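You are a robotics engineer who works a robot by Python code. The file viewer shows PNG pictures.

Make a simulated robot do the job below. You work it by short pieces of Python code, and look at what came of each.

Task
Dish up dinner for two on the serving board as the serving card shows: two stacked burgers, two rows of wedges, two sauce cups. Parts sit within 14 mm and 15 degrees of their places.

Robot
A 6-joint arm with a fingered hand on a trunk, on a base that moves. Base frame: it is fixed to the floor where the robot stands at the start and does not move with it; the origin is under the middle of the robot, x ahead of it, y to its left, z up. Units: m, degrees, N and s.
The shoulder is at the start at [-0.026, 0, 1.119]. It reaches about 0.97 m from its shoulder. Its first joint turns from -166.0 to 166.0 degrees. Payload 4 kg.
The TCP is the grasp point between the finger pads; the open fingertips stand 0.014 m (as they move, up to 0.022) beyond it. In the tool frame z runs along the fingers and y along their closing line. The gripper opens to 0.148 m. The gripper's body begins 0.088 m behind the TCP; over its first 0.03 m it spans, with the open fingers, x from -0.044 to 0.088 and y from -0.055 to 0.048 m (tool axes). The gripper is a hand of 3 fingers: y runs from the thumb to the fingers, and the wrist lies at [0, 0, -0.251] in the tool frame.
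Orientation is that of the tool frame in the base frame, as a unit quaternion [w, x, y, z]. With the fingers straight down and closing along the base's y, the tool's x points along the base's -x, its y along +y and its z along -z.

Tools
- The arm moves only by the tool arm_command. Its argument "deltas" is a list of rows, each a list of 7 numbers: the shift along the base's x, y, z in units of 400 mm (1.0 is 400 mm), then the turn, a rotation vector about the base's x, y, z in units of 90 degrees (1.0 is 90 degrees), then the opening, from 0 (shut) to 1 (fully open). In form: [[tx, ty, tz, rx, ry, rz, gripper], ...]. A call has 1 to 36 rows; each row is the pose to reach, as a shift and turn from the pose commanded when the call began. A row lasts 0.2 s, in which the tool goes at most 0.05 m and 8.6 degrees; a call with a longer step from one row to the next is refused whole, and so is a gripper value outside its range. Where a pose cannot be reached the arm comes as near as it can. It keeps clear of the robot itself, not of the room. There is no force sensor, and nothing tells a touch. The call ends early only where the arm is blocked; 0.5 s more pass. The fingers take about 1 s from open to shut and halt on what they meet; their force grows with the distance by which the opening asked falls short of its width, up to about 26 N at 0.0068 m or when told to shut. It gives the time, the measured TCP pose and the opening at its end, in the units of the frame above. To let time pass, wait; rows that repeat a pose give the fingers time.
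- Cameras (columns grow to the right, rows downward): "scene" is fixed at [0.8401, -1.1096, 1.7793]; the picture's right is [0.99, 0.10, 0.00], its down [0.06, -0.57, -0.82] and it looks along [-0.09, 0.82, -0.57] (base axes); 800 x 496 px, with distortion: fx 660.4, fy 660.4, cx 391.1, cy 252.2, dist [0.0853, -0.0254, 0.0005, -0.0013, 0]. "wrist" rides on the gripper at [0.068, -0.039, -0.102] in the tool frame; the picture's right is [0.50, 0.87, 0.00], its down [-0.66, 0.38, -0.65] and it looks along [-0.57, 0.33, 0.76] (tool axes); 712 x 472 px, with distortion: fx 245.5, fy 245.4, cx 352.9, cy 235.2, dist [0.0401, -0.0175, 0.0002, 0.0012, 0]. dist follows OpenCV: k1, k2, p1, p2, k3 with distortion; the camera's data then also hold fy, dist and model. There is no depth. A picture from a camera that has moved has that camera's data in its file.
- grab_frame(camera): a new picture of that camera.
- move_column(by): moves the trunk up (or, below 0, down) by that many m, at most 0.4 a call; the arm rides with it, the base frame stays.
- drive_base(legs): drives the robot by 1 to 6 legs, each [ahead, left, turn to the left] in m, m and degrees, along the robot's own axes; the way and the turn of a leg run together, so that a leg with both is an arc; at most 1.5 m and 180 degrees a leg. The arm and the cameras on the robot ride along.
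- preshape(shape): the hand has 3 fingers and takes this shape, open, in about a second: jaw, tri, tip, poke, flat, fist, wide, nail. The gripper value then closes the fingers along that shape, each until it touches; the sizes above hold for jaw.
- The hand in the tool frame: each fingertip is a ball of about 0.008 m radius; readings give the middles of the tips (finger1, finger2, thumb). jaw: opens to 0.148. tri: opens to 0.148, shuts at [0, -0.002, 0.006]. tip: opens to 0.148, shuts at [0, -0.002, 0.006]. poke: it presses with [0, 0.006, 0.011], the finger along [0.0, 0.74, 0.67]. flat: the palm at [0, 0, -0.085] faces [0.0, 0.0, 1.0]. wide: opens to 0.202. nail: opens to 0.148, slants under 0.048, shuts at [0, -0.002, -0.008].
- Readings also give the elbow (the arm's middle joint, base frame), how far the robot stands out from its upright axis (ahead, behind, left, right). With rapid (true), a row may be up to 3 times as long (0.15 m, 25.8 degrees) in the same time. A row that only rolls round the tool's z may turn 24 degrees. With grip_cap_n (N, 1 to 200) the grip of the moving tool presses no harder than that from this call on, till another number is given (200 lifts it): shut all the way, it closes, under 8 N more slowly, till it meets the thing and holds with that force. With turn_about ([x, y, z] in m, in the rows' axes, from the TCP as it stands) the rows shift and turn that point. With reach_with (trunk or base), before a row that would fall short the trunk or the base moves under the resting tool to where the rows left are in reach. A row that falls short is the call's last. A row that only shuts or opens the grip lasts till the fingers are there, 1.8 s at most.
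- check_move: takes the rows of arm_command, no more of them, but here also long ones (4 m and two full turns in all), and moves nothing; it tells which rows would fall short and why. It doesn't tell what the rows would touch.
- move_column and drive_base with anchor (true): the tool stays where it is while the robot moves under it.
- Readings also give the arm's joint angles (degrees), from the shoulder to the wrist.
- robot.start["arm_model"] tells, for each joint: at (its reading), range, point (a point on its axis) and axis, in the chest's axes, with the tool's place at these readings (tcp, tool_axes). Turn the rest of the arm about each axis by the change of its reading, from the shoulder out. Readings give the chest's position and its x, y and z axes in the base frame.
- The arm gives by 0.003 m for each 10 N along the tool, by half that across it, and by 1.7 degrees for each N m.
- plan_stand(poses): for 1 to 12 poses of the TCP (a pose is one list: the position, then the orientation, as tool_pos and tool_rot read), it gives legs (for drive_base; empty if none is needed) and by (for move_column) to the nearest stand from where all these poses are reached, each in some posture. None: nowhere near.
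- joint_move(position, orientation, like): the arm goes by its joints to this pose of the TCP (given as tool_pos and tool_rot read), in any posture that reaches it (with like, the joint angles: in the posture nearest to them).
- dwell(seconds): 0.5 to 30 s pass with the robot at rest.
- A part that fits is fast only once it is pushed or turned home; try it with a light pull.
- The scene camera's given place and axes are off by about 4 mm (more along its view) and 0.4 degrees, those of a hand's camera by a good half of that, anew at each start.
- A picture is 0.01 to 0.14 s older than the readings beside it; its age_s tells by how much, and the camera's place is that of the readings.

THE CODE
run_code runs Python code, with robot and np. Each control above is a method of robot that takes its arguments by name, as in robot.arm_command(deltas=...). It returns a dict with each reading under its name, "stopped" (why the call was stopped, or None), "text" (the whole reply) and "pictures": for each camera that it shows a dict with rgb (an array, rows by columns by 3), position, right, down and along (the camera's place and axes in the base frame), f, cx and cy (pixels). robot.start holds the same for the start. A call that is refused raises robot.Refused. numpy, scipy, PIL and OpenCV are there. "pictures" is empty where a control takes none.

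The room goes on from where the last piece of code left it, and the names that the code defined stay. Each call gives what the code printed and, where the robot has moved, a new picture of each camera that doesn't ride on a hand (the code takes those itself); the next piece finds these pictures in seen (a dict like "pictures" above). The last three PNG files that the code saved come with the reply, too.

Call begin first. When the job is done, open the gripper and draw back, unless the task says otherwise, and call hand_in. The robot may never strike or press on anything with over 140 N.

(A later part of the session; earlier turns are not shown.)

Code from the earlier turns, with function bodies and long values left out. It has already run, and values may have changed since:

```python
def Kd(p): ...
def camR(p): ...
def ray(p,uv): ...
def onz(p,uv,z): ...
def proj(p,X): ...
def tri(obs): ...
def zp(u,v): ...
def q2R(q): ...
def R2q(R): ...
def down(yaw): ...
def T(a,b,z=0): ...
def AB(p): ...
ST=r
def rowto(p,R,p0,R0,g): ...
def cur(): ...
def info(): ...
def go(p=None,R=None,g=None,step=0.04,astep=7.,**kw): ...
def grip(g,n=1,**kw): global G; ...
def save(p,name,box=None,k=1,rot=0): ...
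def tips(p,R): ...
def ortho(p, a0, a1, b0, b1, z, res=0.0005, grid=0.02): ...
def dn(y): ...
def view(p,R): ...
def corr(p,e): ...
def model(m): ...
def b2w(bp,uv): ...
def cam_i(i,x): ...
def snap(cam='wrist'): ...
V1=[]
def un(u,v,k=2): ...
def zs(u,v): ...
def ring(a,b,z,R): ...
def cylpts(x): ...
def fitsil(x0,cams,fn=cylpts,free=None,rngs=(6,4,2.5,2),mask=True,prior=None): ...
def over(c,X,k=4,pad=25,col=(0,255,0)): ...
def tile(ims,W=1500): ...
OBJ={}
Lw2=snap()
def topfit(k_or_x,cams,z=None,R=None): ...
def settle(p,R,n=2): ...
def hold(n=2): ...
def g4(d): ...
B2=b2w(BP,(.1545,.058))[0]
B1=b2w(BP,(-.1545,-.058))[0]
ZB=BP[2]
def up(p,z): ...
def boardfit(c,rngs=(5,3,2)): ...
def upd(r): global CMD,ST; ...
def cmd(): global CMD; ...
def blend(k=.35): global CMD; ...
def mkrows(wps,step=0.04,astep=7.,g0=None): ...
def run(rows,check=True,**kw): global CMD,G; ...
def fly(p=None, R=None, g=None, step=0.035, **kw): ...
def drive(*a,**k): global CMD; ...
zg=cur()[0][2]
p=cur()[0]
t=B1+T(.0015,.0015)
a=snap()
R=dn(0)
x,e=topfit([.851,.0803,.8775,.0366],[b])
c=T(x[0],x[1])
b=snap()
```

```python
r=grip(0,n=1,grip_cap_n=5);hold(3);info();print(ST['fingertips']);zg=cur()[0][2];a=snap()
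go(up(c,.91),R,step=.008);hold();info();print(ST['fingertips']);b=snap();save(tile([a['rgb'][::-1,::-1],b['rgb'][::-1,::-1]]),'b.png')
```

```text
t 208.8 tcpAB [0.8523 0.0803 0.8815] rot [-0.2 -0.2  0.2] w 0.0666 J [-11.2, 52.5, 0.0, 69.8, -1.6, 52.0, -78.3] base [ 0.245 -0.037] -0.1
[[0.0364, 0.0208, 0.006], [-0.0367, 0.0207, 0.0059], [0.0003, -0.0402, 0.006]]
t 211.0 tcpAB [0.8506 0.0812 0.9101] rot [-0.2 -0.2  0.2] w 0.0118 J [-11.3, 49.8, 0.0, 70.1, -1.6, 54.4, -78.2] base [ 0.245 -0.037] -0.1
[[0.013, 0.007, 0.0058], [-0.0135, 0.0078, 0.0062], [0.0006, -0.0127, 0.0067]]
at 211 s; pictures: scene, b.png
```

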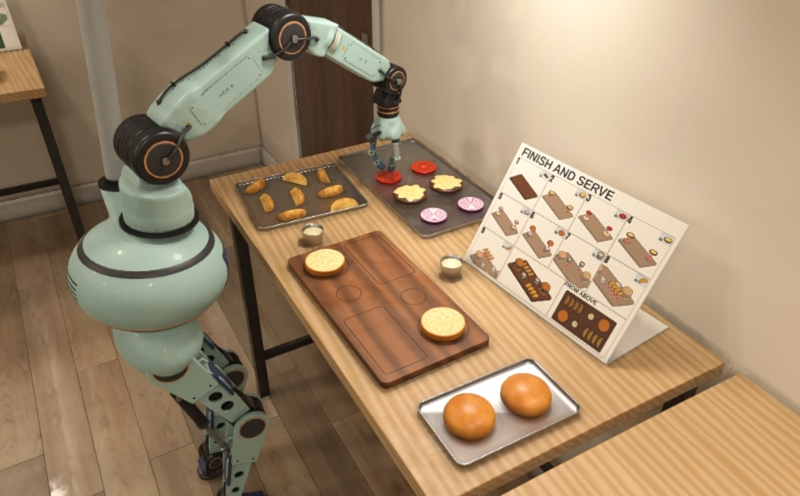

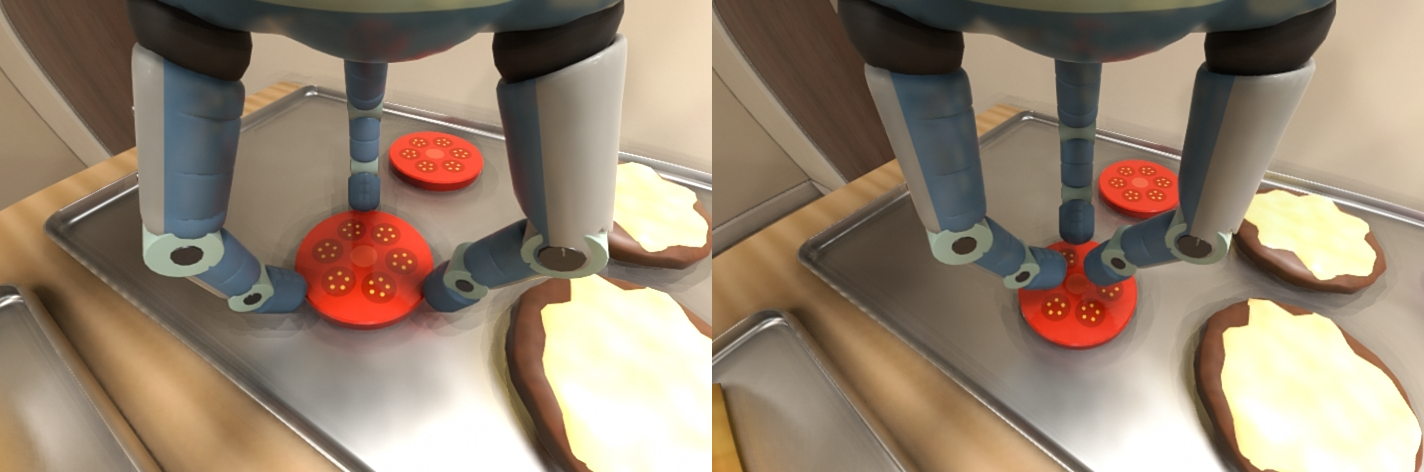

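```python
fly(up(c,.93),R,g=g4(.092));hold(3);b=snap();x,e=topfit([.851,.0803,.8775,.0366],[b]);print(x,e,topfit([.851,.0803,.8775,.0366],[b,Lw2,V1[1]]))
ims=[]
for cam,k in ((Lw2,'t1'),(Lw2,'o2'),(a,'t2')):
    o=OBJ[k];Rr=.0366 if k[0]=='t' else .0355
    xx,e=topfit([o[0],o[1],.8775,Rr],[cam]);print(k,xx)
    im=over(cam,np.vstack([ring(xx[0],xx[1],.8775,Rr),ring(xx[0],xx[1],.8675,Rr)]),k=6,pad=8)[::-1,::-1];ims.append(im)
save(tile(ims),'a.png')
c=T(x[0],x[1]);fly(up(c,.895),R,step=.015);fly(up(c,.886),R,step=.01)
for z in np.arange(.884,.8765,-.001):
    go(up(c,z),R);hold(1);print(round(z,4),ST['tool_pos'][2],round(ST['tool_pos'][2]-z,4),ST['grip_width'],ST['fingertips'])
    if ST['tool_pos'][2]-z>.0018:break
```

```text
[0.85087377 0.08010233 0.8775     0.03655943] 0.19471208536342777 (array([0.85196494, 0.08037964, 0.87521299, 0.0371258 ]), np.float64(0.392592908610679))
t1 [0.84987772 0.07553794 0.8775     0.03716238]
o2 [ 0.96824053 -0.15715248  0.8775      0.03340996]
t2 [0.96610945 0.08226294 0.8775     0.03656356]
0.884 0.8838 -0.0002 0.0917 [[0.046, 0.0274, 0.0065], [-0.0466, 0.0266, 0.0059], [0.0003, -0.0541, 0.0058]]
0.883 0.883 0.0 0.0917 [[0.046, 0.0274, 0.0065], [-0.0466, 0.0266, 0.0059], [0.0003, -0.0541, 0.0058]]
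0.882 0.8819 -0.0001 0.0917 [[0.046, 0.0274, 0.0065], [-0.0466, 0.0266, 0.0059], [0.0003, -0.0541, 0.0058]]
0.881 0.8821 0.0011 0.0917 [[0.046, 0.0274, 0.0065], [-0.0466, 0.0266, 0.0059], [0.0003, -0.0541, 0.0058]]
0.88 0.8811 0.0011 0.0917 [[0.046, 0.0274, 0.0065], [-0.0466, 0.0266, 0.0059], [0.0003, -0.0541, 0.0058]]
0.879 0.8802 0.0012 0.0917 [[0.046, 0.0274, 0.0065], [-0.0466, 0.0266, 0.0059], [0.0003, -0.0541, 0.0058]]
0.878 0.879 0.001 0.0917 [[0.046, 0.0274, 0.0065], [-0.0466, 0.0266, 0.0059], [0.0003, -0.0541, 0.0058]]
0.877 0.8787 0.0017 0.0919 [[0.046, 0.0274, 0.0065], [-0.0466, 0.0266, 0.0059], [0.0003, -0.0541, 0.0058]]
at 222 s; pictures: scene, a.png
```

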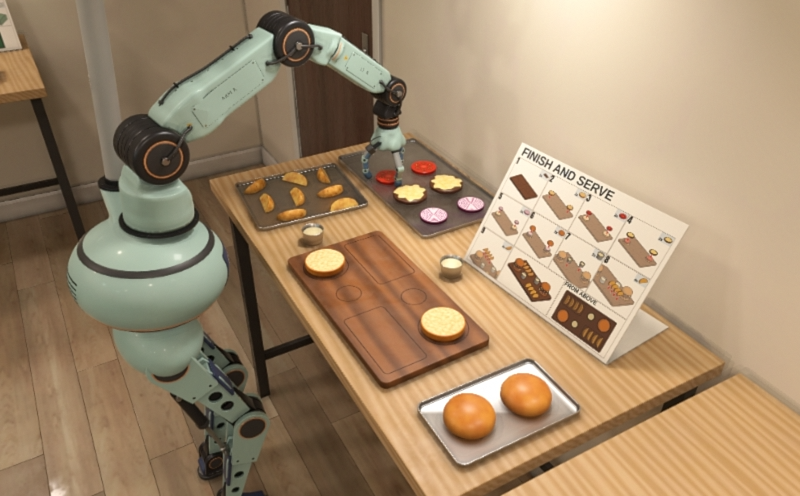

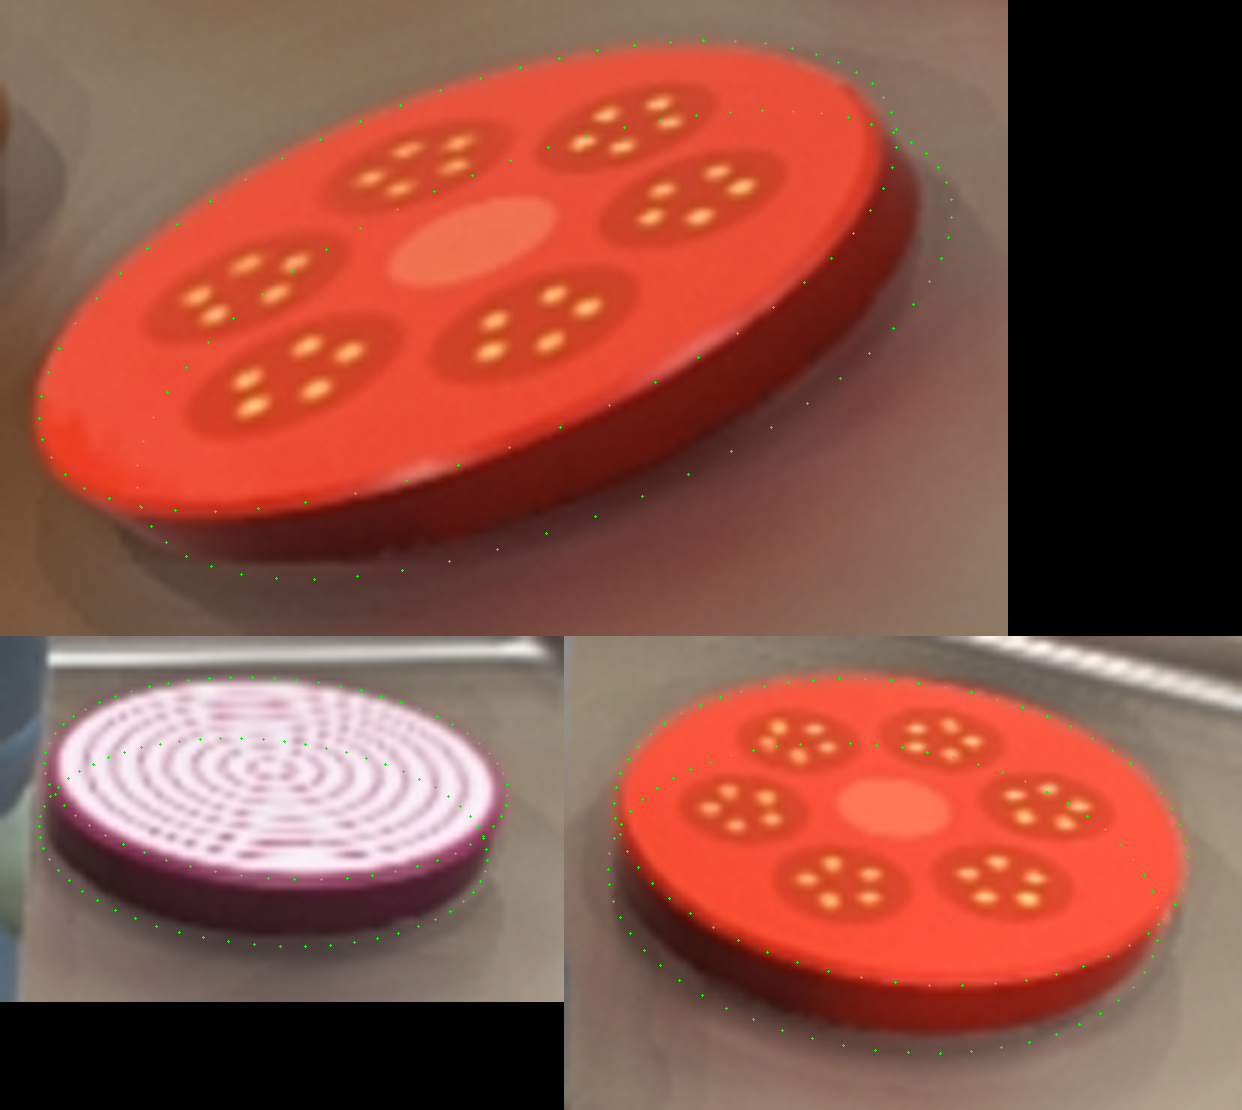

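```python
r=grip(0,n=1,grip_cap_n=5);hold(3);info();print(ST['fingertips']);zg=cur()[0][2];a=snap()
go(up(c,.885),R,step=.004);hold();info();print(ST['fingertips']);b=snap();save(tile([a['rgb'][::-1,::-1][130:400,200:530],b['rgb'][::-1,::-1][130:400,200:530]]),'b.png',k=2.2)
```

```text
t 223.8 tcpAB [0.8506 0.0811 0.8789] rot [ 0.3 -0.  -0.2] w 0.0657 J [-11.1, 52.4, 0.0, 70.5, -1.2, 51.2, -78.3] base [ 0.245 -0.037] -0.1
[[0.0372, 0.0212, 0.0065], [-0.0366, 0.0214, 0.0051], [-0.0001, -0.0391, 0.0067]]
t 225.3 tcpAB [0.8518 0.0803 0.8855] rot [ 0.1  0.  -0.2] w 0.0656 J [-11.1, 51.8, 0.0, 70.4, -1.3, 51.9, -78.2] base [ 0.245 -0.037] -0.1
[[0.0372, 0.0212, 0.0065], [-0.0372, 0.0205, 0.0057], [-0.0001, -0.0391, 0.0067]]
at 225 s; pictures: scene, b.png
```

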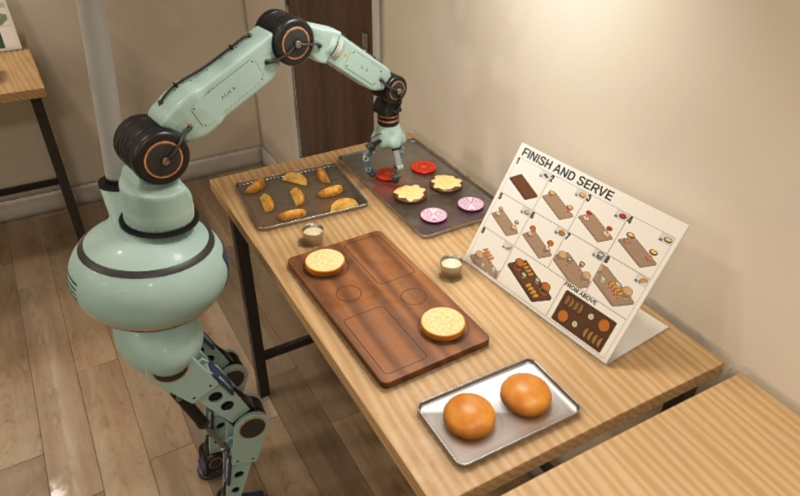

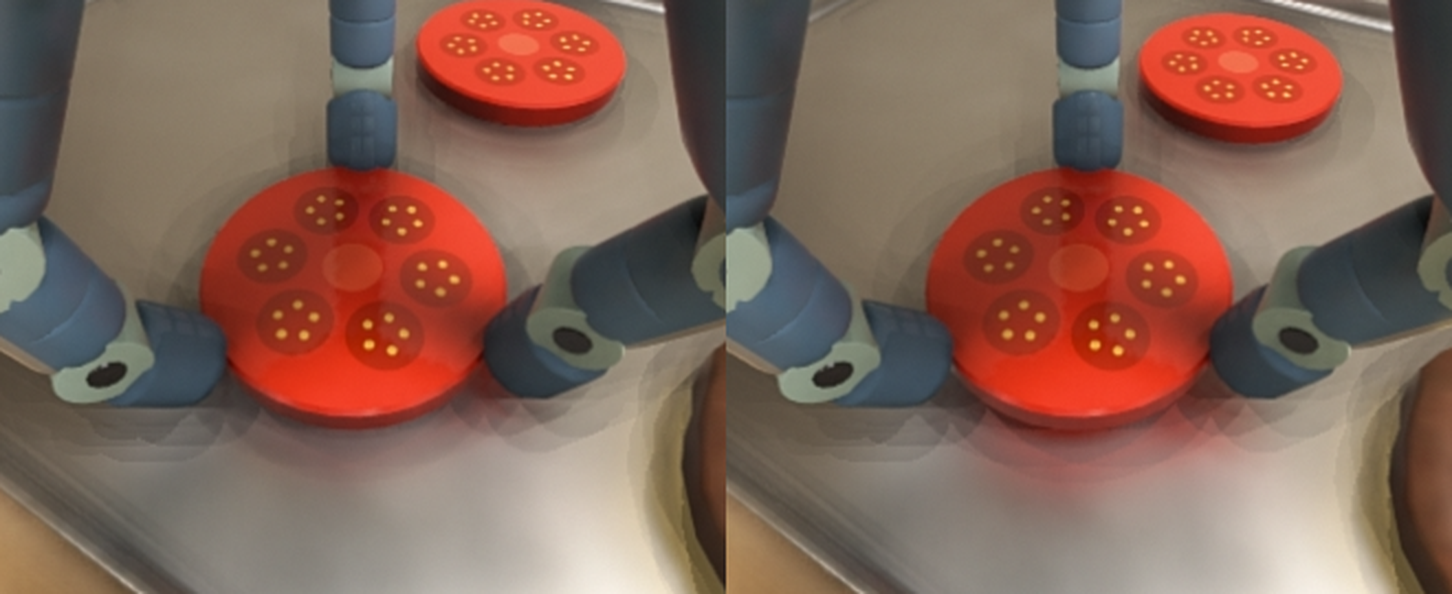

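```python
def held(c,Rr,dz):
    p=c['tcp'];x,e=fitsil([*AB(p)[:2],p[2]+dz,Rr],[c],lambda x: ring(x[0],x[1],x[2],x[3]),free=[0,1,2],rngs=(6,3,2),mask=False);return np.round(x[:3]-AB(p),4)
print(held(a,.0366,-.002),held(b,.0366,-.002))
for i in range(2):
    upd(robot.dwell(seconds=3));d=snap();print(ST['grip_width'],held(d,.0366,-.002))
save(tile([b['rgb'][::-1,::-1][130:400,200:530],d['rgb'][::-1,::-1][130:400,200:530]]),'b.png',k=2.2)
```

```text
[-0.001   0.002  -0.0017] [-0.0005  0.0024 -0.0022]
0.0656 [-0.0004  0.0025 -0.0022]
0.0656 [-0.0004  0.0025 -0.0022]
at 231 s; pictures: scene, b.png
```

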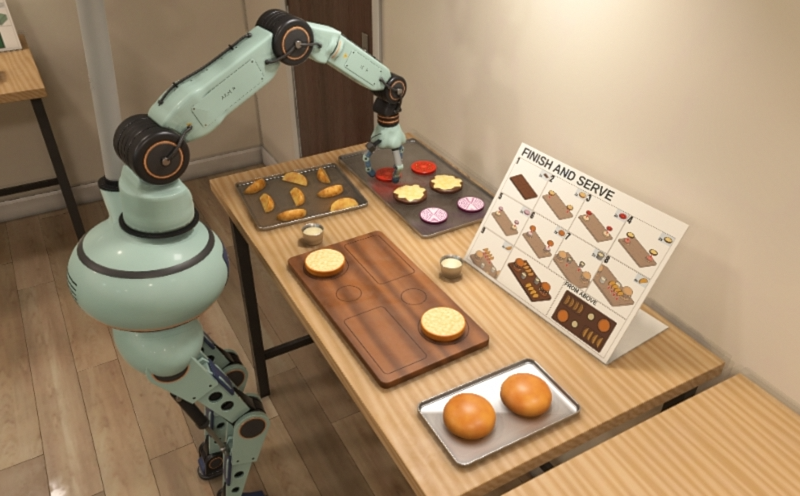

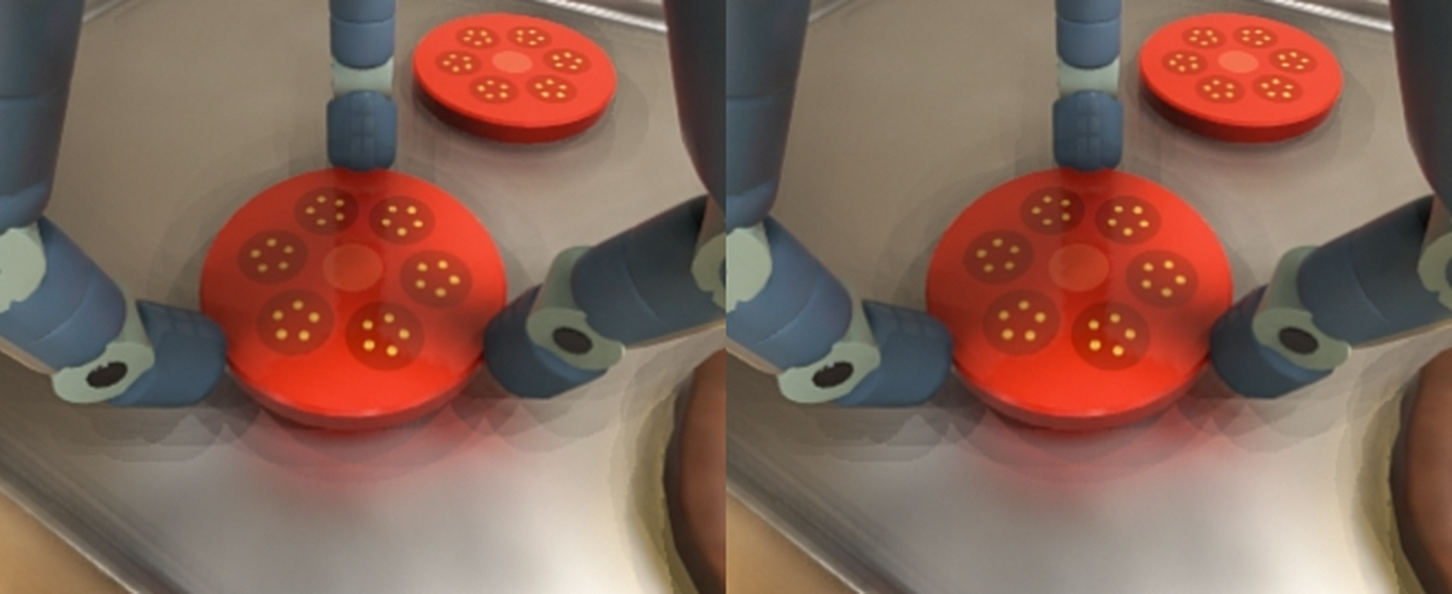

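```python
S2=T(.640,-.5475);S1=T(.514,-.241)
def carry(pts,R,step=.025):
    run(mkrows([(p,R) for p in pts],step=step,astep=4));hold(2);blend()
go(up(c,.91),R,step=.008)
off=T(-.0005,.0024)
carry([T(.83,.06,.935),T(.70,-.10,.94),T(.62,-.38,.94),up(S2-off,.94)],R);info()
fly(up(S2-off,.925),R,step=.008);info();b=snap();print(held(b,.0366,-.002))
go(up(S2-off,.9145),R,step=.004);hold();info();b2=snap()
save(tile([b['rgb'][::-1,::-1][130:400,200:530],b2['rgb'][::-1,::-1][130:400,200:530]]),'b.png',k=2.2)
```

```text
t 239.3 tcpAB [ 0.6406 -0.5499  0.9401] rot [ 0.1 -0.1 -0.1] w 0.0654 J [51.4, 53.1, 0.0, 61.9, 5.4, 61.4, -143.9] base [ 0.245 -0.037] -0.1
t 240.7 tcpAB [ 0.6418 -0.5498  0.9246] rot [ 0.1 -0.1 -0.1] w 0.0654 J [51.2, 54.4, 0.0, 61.8, 5.5, 60.2, -143.9] base [ 0.245 -0.037] -0.1
[-0.0015  0.003  -0.0016]
t 242.1 tcpAB [ 0.6399 -0.5502  0.9152] rot [ 0.1 -0.1 -0.2] w 0.0654 J [51.2, 55.3, 0.0, 61.8, 5.5, 59.3, -144.0] base [ 0.245 -0.037] -0.1
at 242 s; pictures: scene, b.png
```

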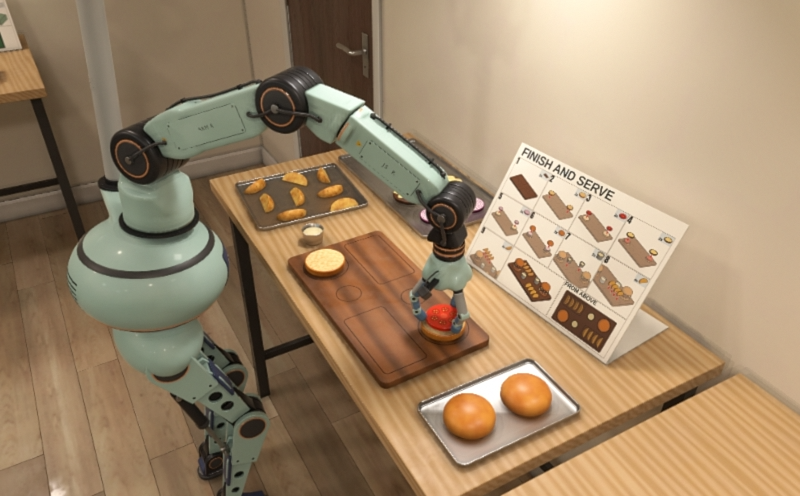

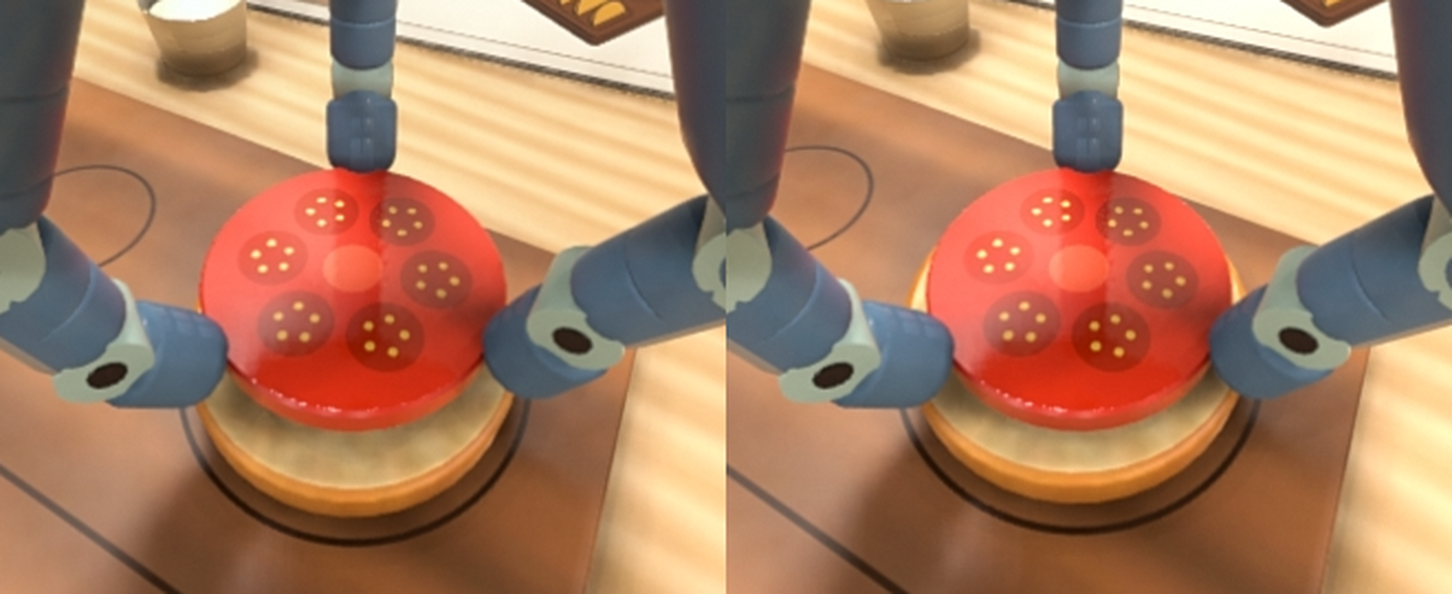

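```python
go(up(S2-off,.913),R);hold();info();b2=snap()
grip(g4(.088),n=3);fly(up(S2-off,.94),R,step=.01);fly(up(S2,.96),dn(-30),g=1.0)
a=snap();s=snap('scene');print(AB(S2),topfit([.64,-.547,.910,.0366],[a]),topfit([.64,-.547,.910,.0366],[a,s]))
save(tile([over(a,ring(*AB(B2),.051),k=4,pad=20)[::-1,::-1],over(s,ring(*AB(B2),.051),k=8,pad=20)]),'a.png')
```

```text
t 243.1 tcpAB [ 0.6407 -0.5506  0.9135] rot [ 0.1  0.  -0.1] w 0.0655 J [51.2, 55.5, 0.0, 61.9, 5.6, 59.1, -144.0] base [ 0.245 -0.037] -0.1
[ 0.64   -0.5475  0.    ] (array([ 0.64062552, -0.54828995,  0.91      ,  0.0364369 ]), np.float64(0.41513128347215966)) (array([ 0.64125683, -0.54769453,  0.90621891,  0.03800547]), np.float64(0.6522652423005504))
at 248 s; pictures: scene, a.png
```

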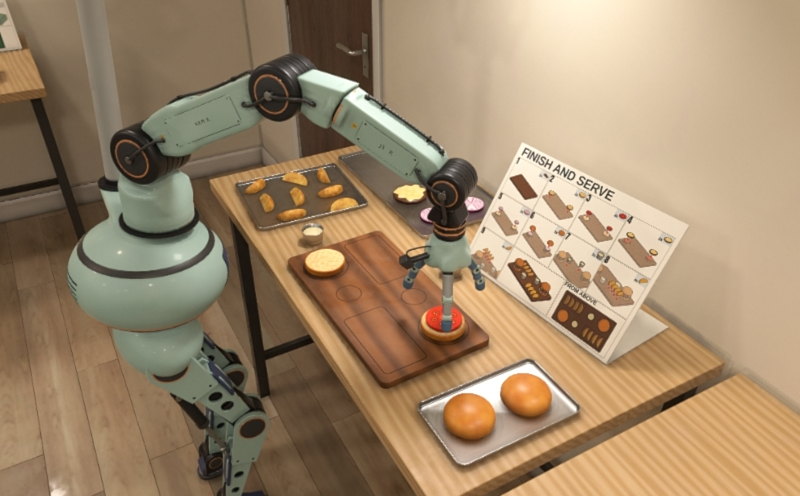

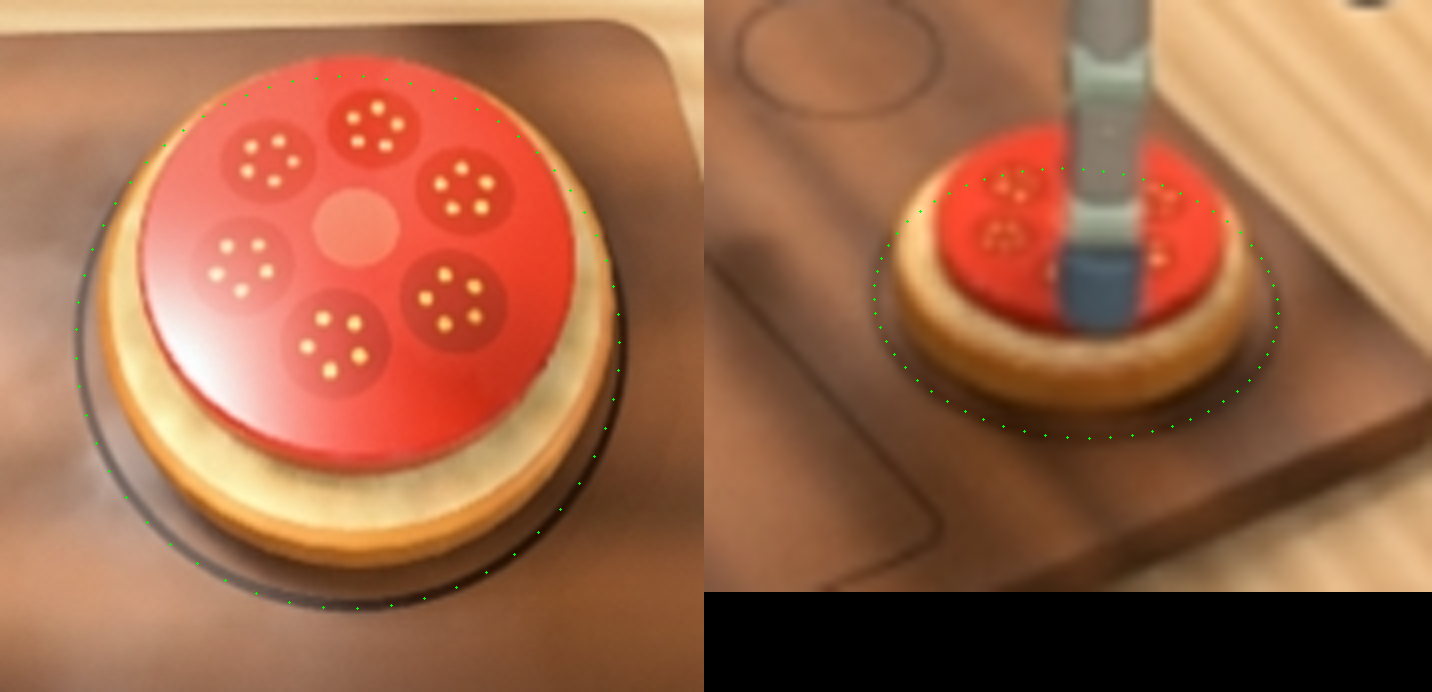

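```python
fly(T(.66,-.1,.99),dn(-30));drive(0.248,0.025)
R=dn(-30);fly(T(.89,.081,.96),R);b=snap();x,e=topfit([.966,.081,.877,.0366],[b]);print(x,e)
h=T(x[0]-.029,x[1]);fly(up(h,.92),R,step=.02);fly(up(h,.897),R,step=.01);info();a=snap()
go(up(h,.8805),R,step=.005);hold();info();print(ST['fingertips']);b=snap()
save(tile([a['rgb'][::-1,::-1],b['rgb'][::-1,::-1]]),'b.png')
```

```text
t 252.9 tcpAB [ 0.6618 -0.0369  0.9901] rot [ -0.    0.3 -30.1] w 0.1474 J [8.2, 17.2, 0.0, 116.5, 1.6, 40.5, -69.7] base [0.25  0.026] -0.3
[0.96599448 0.08124507 0.877      0.03656978] 0.18502324467651493
t 258.5 tcpAB [0.9371 0.0827 0.8983] rot [  0.2  -0.  -30. ] w 0.1474 J [-4.9, 66.3, 0.0, 37.5, -0.5, 70.1, -55.2] base [0.25  0.026] -0.3
t 260.2 tcpAB [0.9377 0.0815 0.881 ] rot [  0.2  -0.  -30. ] w 0.1474 J [-4.9, 67.6, 0.0, 37.6, -0.5, 68.7, -55.2] base [0.25  0.026] -0.3
[[0.071, 0.0414, 0.0061], [-0.0707, 0.0407, 0.0055], [-0.0003, -0.0814, 0.0056]]
at 260 s; pictures: scene, b.png
```

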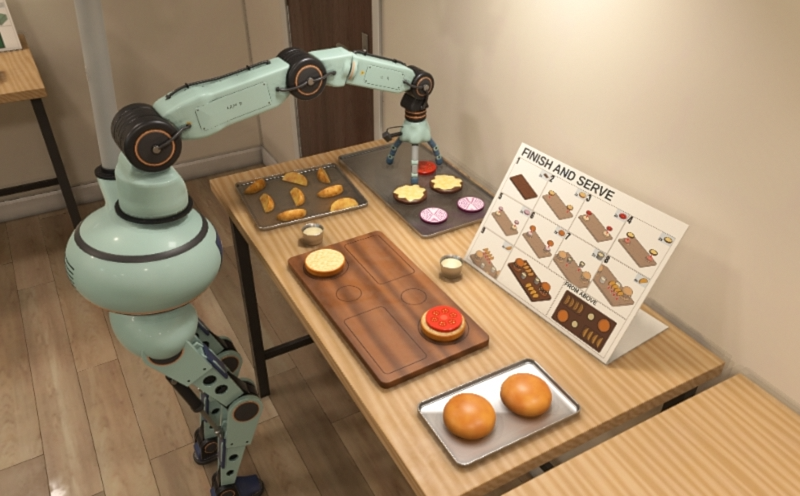

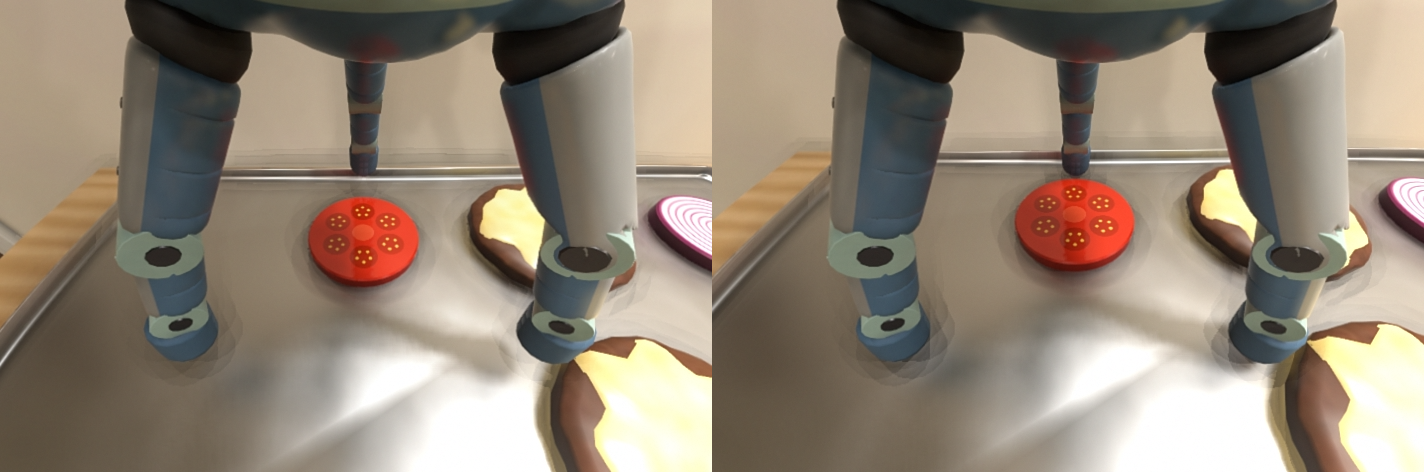

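```python
go(up(h,.8795),R)
run(mkrows([(T(.930,x[1],.8795),R,g4(.092),.0008)]));hold(2)
go(T(.900,x[1],.8795),R,step=.005);hold(2);info();b=snap();x,e=topfit([.91,.081,.877,.0366],[b]);print(x,e)
save(b,'b.png',k=1.5,rot=180)
```

```text
t 267.7 tcpAB [0.9004 0.0808 0.8795] rot [  0.2  -0.  -30. ] w 0.0917 J [-5.1, 58.6, 0.0, 56.9, -0.6, 58.5, -54.9] base [0.25  0.026] -0.3
[0.90950591 0.08328369 0.877      0.03651225] 0.219957675637909
at 268 s; pictures: scene, b.png
```

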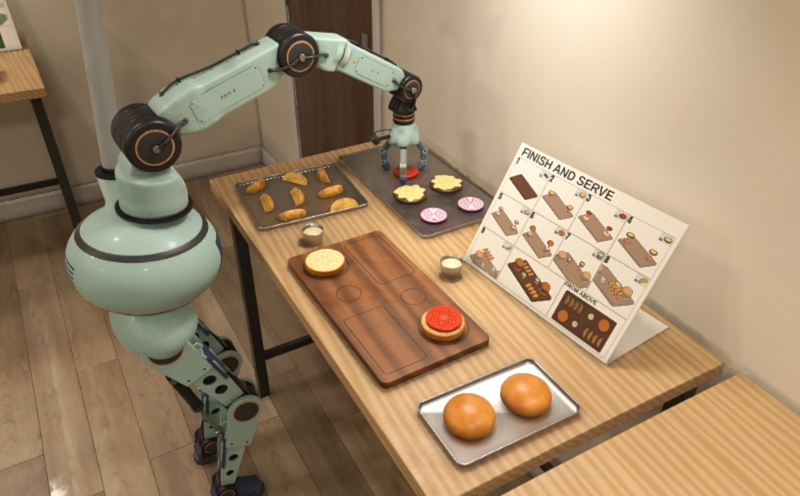

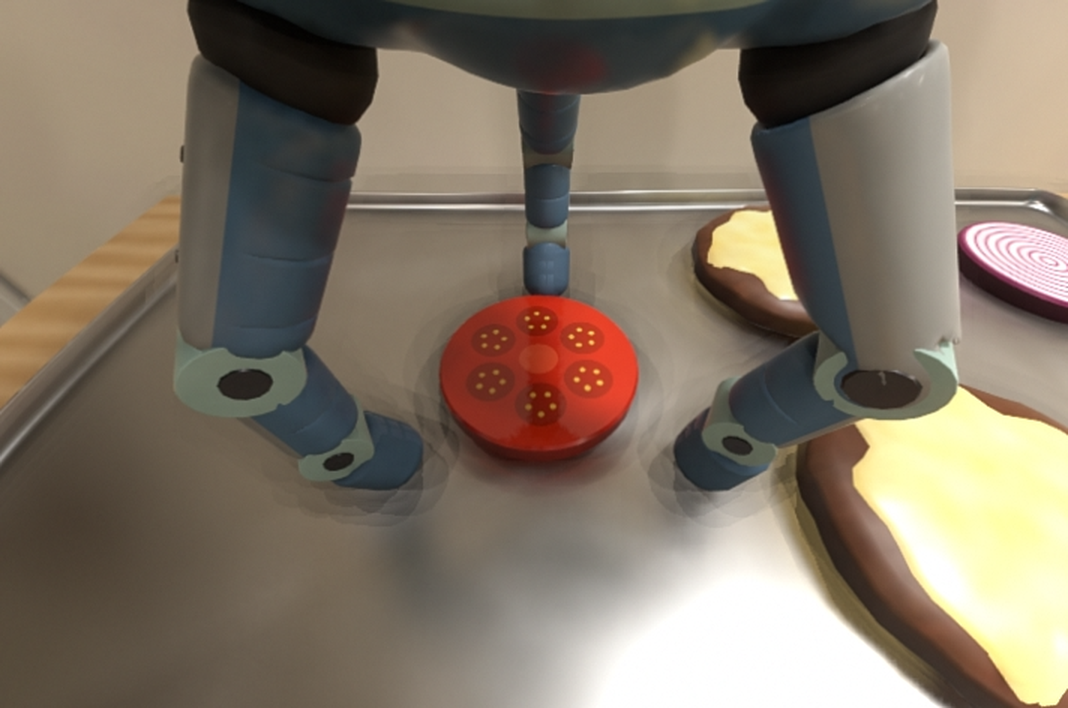

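```python
def pickslice(c,R,Rr,cap=5,z=.8772):
    go(up(c,.881),R,step=.005);hold(1);go(up(c,z),R,step=.002);hold(2);info()
    grip(0,n=1,grip_cap_n=cap);hold(3);info();a=snap();zg=cur()[0][2]
    go(up(c,.885),R,step=.004);hold();upd(robot.dwell(seconds=2));info();b=snap()
    print(held(a,Rr,-.002),held(b,Rr,-.002))
    save(tile([a['rgb'][::-1,::-1][130:400,200:530],b['rgb'][::-1,::-1][130:400,200:530]]),'b.png',k=2.2)
    return held(b,Rr,-.002)
c=T(x[0],x[1]);hh=pickslice(c,R,.0366)
```

```text
t 270.0 tcpAB [0.9104 0.0823 0.8791] rot [  0.3   0.2 -30. ] w 0.0917 J [-5.1, 60.9, 0.0, 52.3, -0.3, 60.8, -55.0] base [0.25  0.026] -0.3
t 272.0 tcpAB [0.91   0.0827 0.8792] rot [  0.2  -0.  -30.1] w 0.0656 J [-5.2, 60.6, 0.0, 52.8, -0.5, 60.4, -54.8] base [0.25  0.026] -0.3
t 275.3 tcpAB [0.9097 0.0833 0.8864] rot [  0.2  -0.  -30.1] w 0.0653 J [-5.2, 60.1, 0.0, 52.7, -0.6, 61.1, -54.8] base [0.25  0.026] -0.3
[-0.0001  0.0037 -0.0028] [-0.0015  0.0028 -0.0038]
at 275 s; pictures: scene, b.png
```

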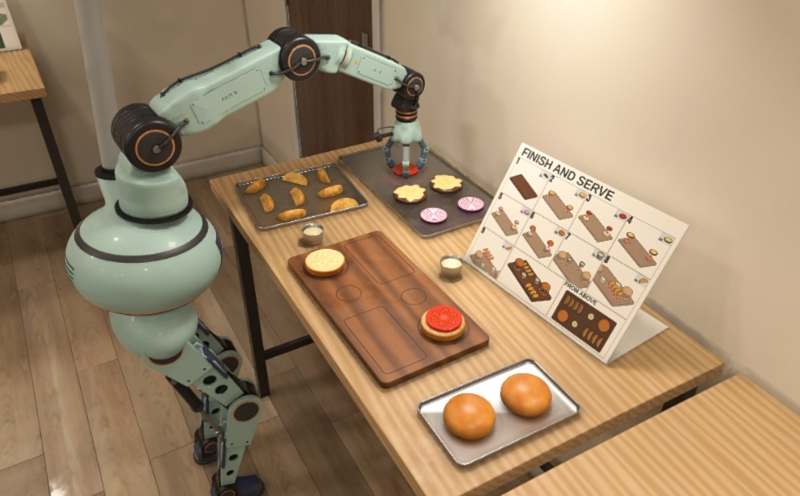

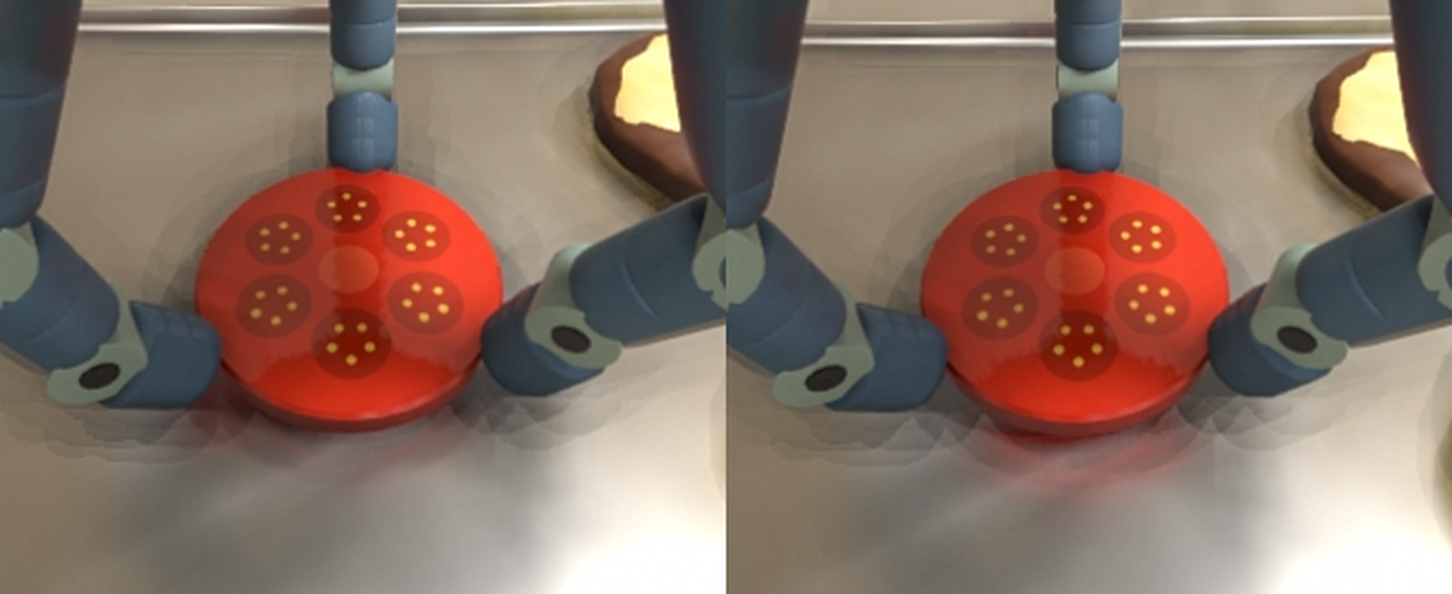

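```python
go(up(c,.91),R,step=.008)
off=T(-.001,.003)
carry([T(.78,.05,.935),T(.66,-.20,.94),up(S1-off,.94)],R);info()
assert ST['grip_width']>.06
fly(up(S1-off,.922),R,step=.008);info();b=snap();print(held(b,.0366,-.002))
go(up(S1-off,.9135),R,step=.004);hold();info()
grip(g4(.088),n=3);fly(up(S1-off,.94),R,step=.01);fly(up(S1,.96),dn(-30),g=1.0)
a=snap();s=snap('scene');print(AB(S1),topfit([.514,-.241,.910,.0366],[a]))
save(over(a,ring(*AB(B1),.051),k=4,pad=20)[::-1,::-1],'a.png')
fly(T(.7,-.1,.98));drive(.248,-.05);fly(T(.86,-.04,.97),dn(-30));b=snap();PP=b
save(ortho(b,.76,1.06,-.22,.1,.880,res=.0003,grid=.01),'b.png')
```

```text
t 282.3 tcpAB [ 0.5151 -0.2453  0.9393] rot [ -0.3   0.1 -30. ] w 0.0652 J [43.8, 20.4, 0.0, 126.6, 7.9, 29.0, -110.8] base [0.25  0.026] -0.3
t 283.8 tcpAB [ 0.5146 -0.2446  0.922 ] rot [ -0.3   0.1 -30. ] w 0.0656 J [43.6, 22.8, 0.0, 126.9, 8.5, 26.4, -111.4] base [0.25  0.026] -0.3
[ 0.0009  0.0026 -0.005 ]
t 285.4 tcpAB [ 0.5149 -0.2426  0.9143] rot [  0.2  -0.  -30. ] w 0.0656 J [43.6, 23.9, 0.0, 127.1, 10.0, 24.9, -112.8] base [0.25  0.026] -0.3
[ 0.514 -0.241  0.   ] (array([ 0.51500994, -0.23952017,  0.91      ,  0.03609769]), np.float64(0.5108152798776726))
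t 293.5 tcpAB [ 0.6986 -0.1747  0.9796] rot [  0.2  -0.  -29.7] w 0.1466 J [15.1, 24.1, 0.0, 107.2, 2.3, 42.9, -77.0] base [ 0.245 -0.054] 0.0
at 296 s; pictures: scene, a.png, b.png
```

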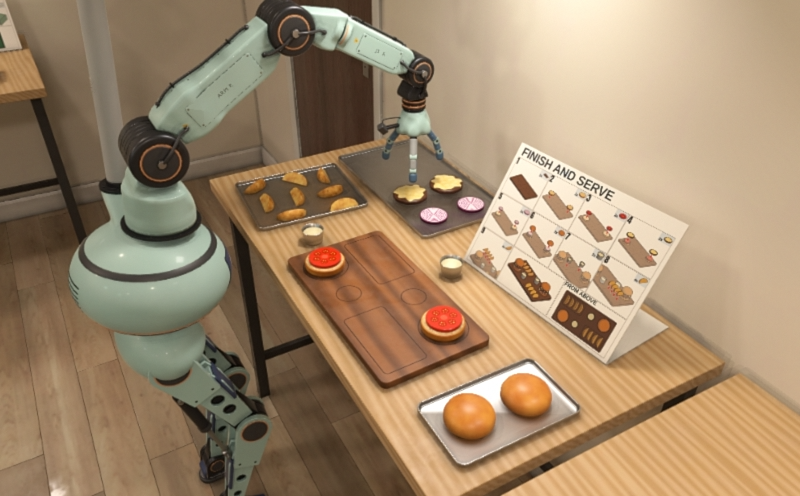

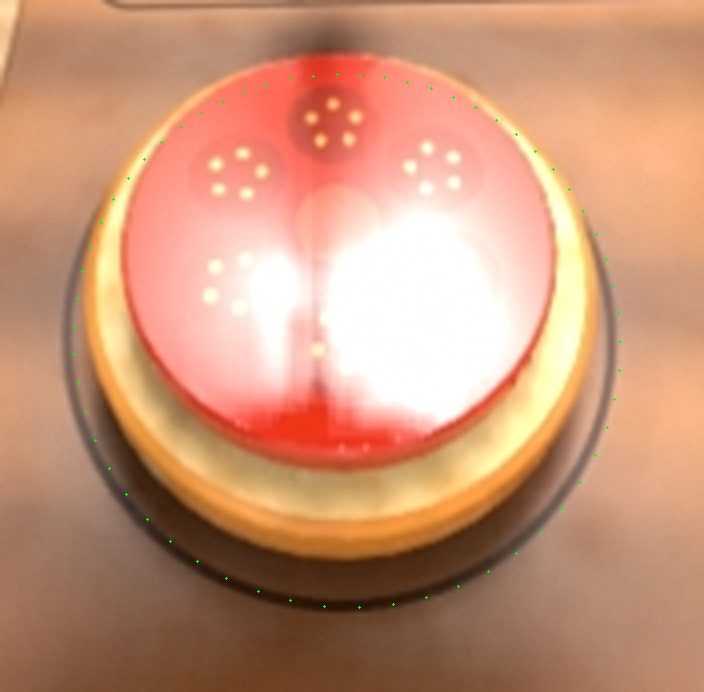

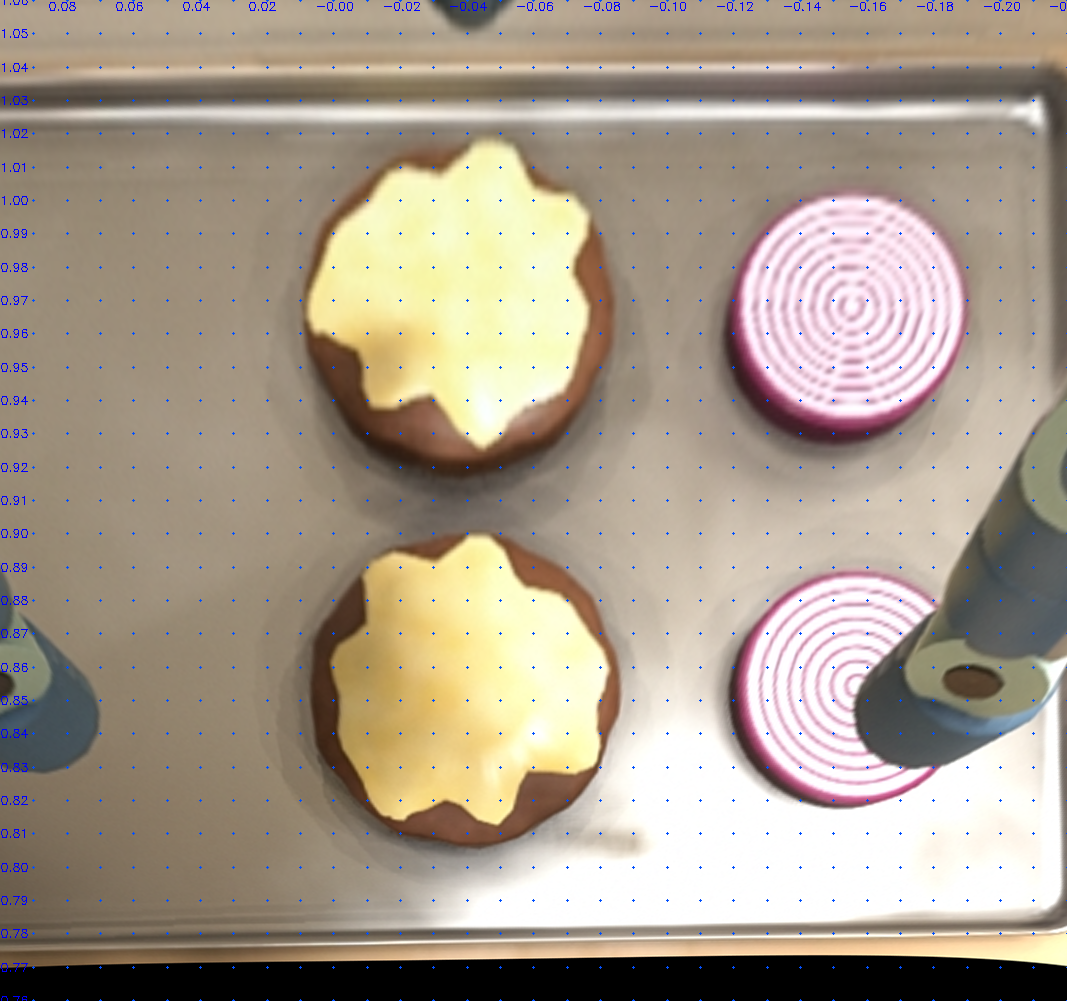

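```python
R=dn(0);c=T(.853,-.0395)
fly(up(c,.92),R,g=g4(.108),step=.02);fly(up(c,.905),R,step=.01);go(up(c,.880),R,step=.006);hold();info();print(ST['fingertips'])
a=snap();grip(0,n=1,grip_cap_n=7);hold(3);info();print(ST['fingertips']);zg=cur()[0][2];b=snap()
go(up(c,.892),R,step=.004);hold();upd(robot.dwell(seconds=2));info();print(ST['fingertips']);d=snap()
def crop(a): return a['rgb'][::-1,::-1][130:400,200:530]
save(tile([crop(a),crop(b),crop(d)]),'b.png',k=1.5)
```

```text
t 301.2 tcpAB [ 0.8529 -0.0394  0.8806] rot [ 0.1  0.1 -0.1] w 0.1077 J [-1.0, 50.8, 0.0, 73.4, 0.0, 50.0, -88.8] base [ 0.245 -0.054] 0.0
[[0.0542, 0.0309, 0.0058], [-0.0527, 0.0312, 0.0059], [-0.0001, -0.0625, 0.0056]]
t 303.5 tcpAB [ 0.8529 -0.0394  0.8804] rot [-0.   0.1 -0.1] w 0.0893 J [-1.1, 50.8, 0.0, 73.4, -0.1, 50.0, -88.7] base [ 0.245 -0.054] 0.0
[[0.0428, 0.0238, 0.006], [-0.0451, 0.027, 0.0056], [0.0, -0.0539, 0.0061]]
t 307.2 tcpAB [ 0.8517 -0.0407  0.8934] rot [ 0.1  0.1 -0.1] w 0.0893 J [-1.0, 49.6, 0.0, 73.5, 0.0, 51.1, -88.8] base [ 0.245 -0.054] 0.0
[[0.0434, 0.0253, 0.0061], [-0.0451, 0.027, 0.0056], [0.0, -0.0539, 0.0061]]
at 307 s; pictures: scene, b.png
```

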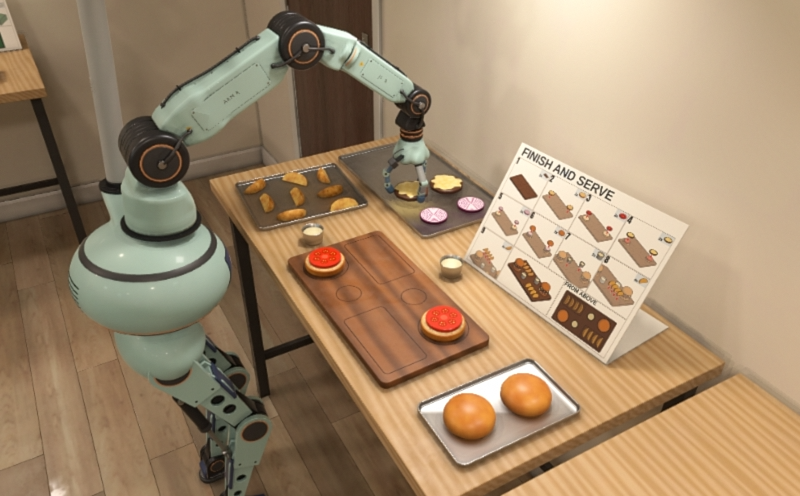

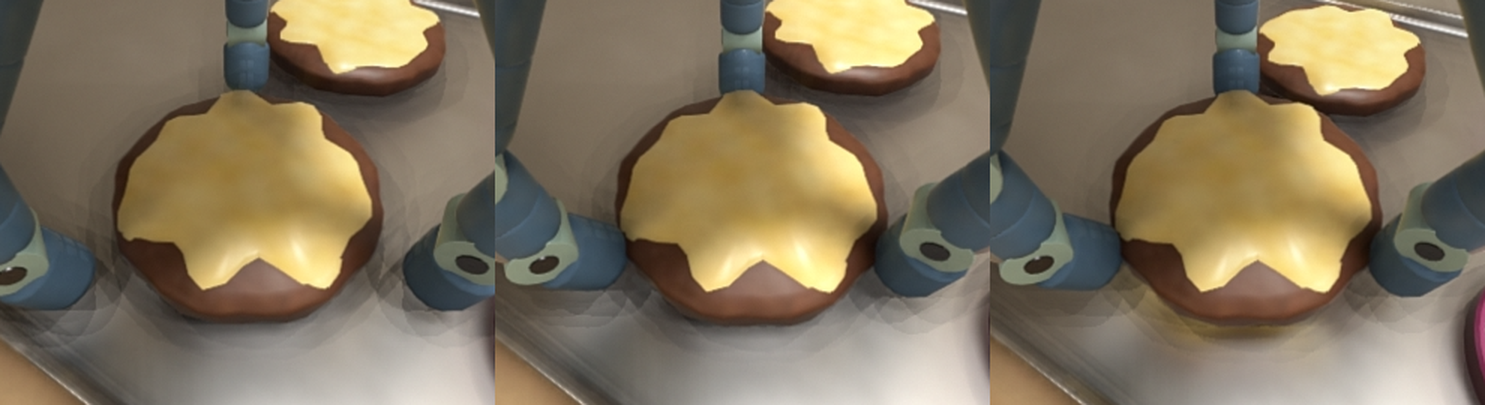

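```python
def tipoff(R):
    f=np.array(ST['fingertips'])[:,:2];A=2*(f[1:]-f[0]);b=(f[1:]**2).sum(1)-(f[0]**2).sum();o=np.linalg.solve(A,b);o=R.apply([o[0],o[1],0]);o[2]=0;return o
def place(S,z,R,off,gopen,zup=.04):
    fly(up(S-off,z+.009),R,step=.008);info()
    go(up(S-off,z),R,step=.003);hold();info();b=snap()
    grip(g4(gopen),n=3);fly(up(S-off,z+zup),R,step=.01);return b
off=tipoff(R);print(AB(off))
go(up(c,.92),R,step=.008)
carry([T(.76,-.10,.955),T(.63,-.38,.955),up(S2-off,.955)],R);info();assert ST['grip_width']>.08
b=place(S2,.923,R,off,.108);fly(up(S2,.97),dn(-30),g=1.0)
a=snap();save(tile([crop(b),over(a,np.vstack([ring(*AB(B2),.051),ring(*AB(S2)[:2],.92,.0465)]),k=3,pad=20)[::-1,::-1]]),'a.png',k=1.5)
```

```text
[ 0.00138402 -0.00165042  0.        ]
t 314.3 tcpAB [ 0.6386 -0.5441  0.9549] rot [-0.3 -0.2 -0.2] w 0.0902 J [50.9, 49.2, 0.0, 67.2, 5.1, 59.8, -143.2] base [ 0.245 -0.054] 0.0
t 316.0 tcpAB [ 0.6384 -0.5463  0.9327] rot [-0.3 -0.2 -0.2] w 0.0893 J [50.8, 51.1, 0.0, 67.4, 5.2, 57.7, -143.3] base [ 0.245 -0.054] 0.0
t 317.7 tcpAB [ 0.6393 -0.5465  0.9232] rot [ 0.1 -0.1  0.2] w 0.0889 J [50.9, 52.0, 0.0, 67.2, 5.6, 57.2, -143.9] base [ 0.245 -0.054] 0.0
at 323 s; pictures: scene, a.png
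```

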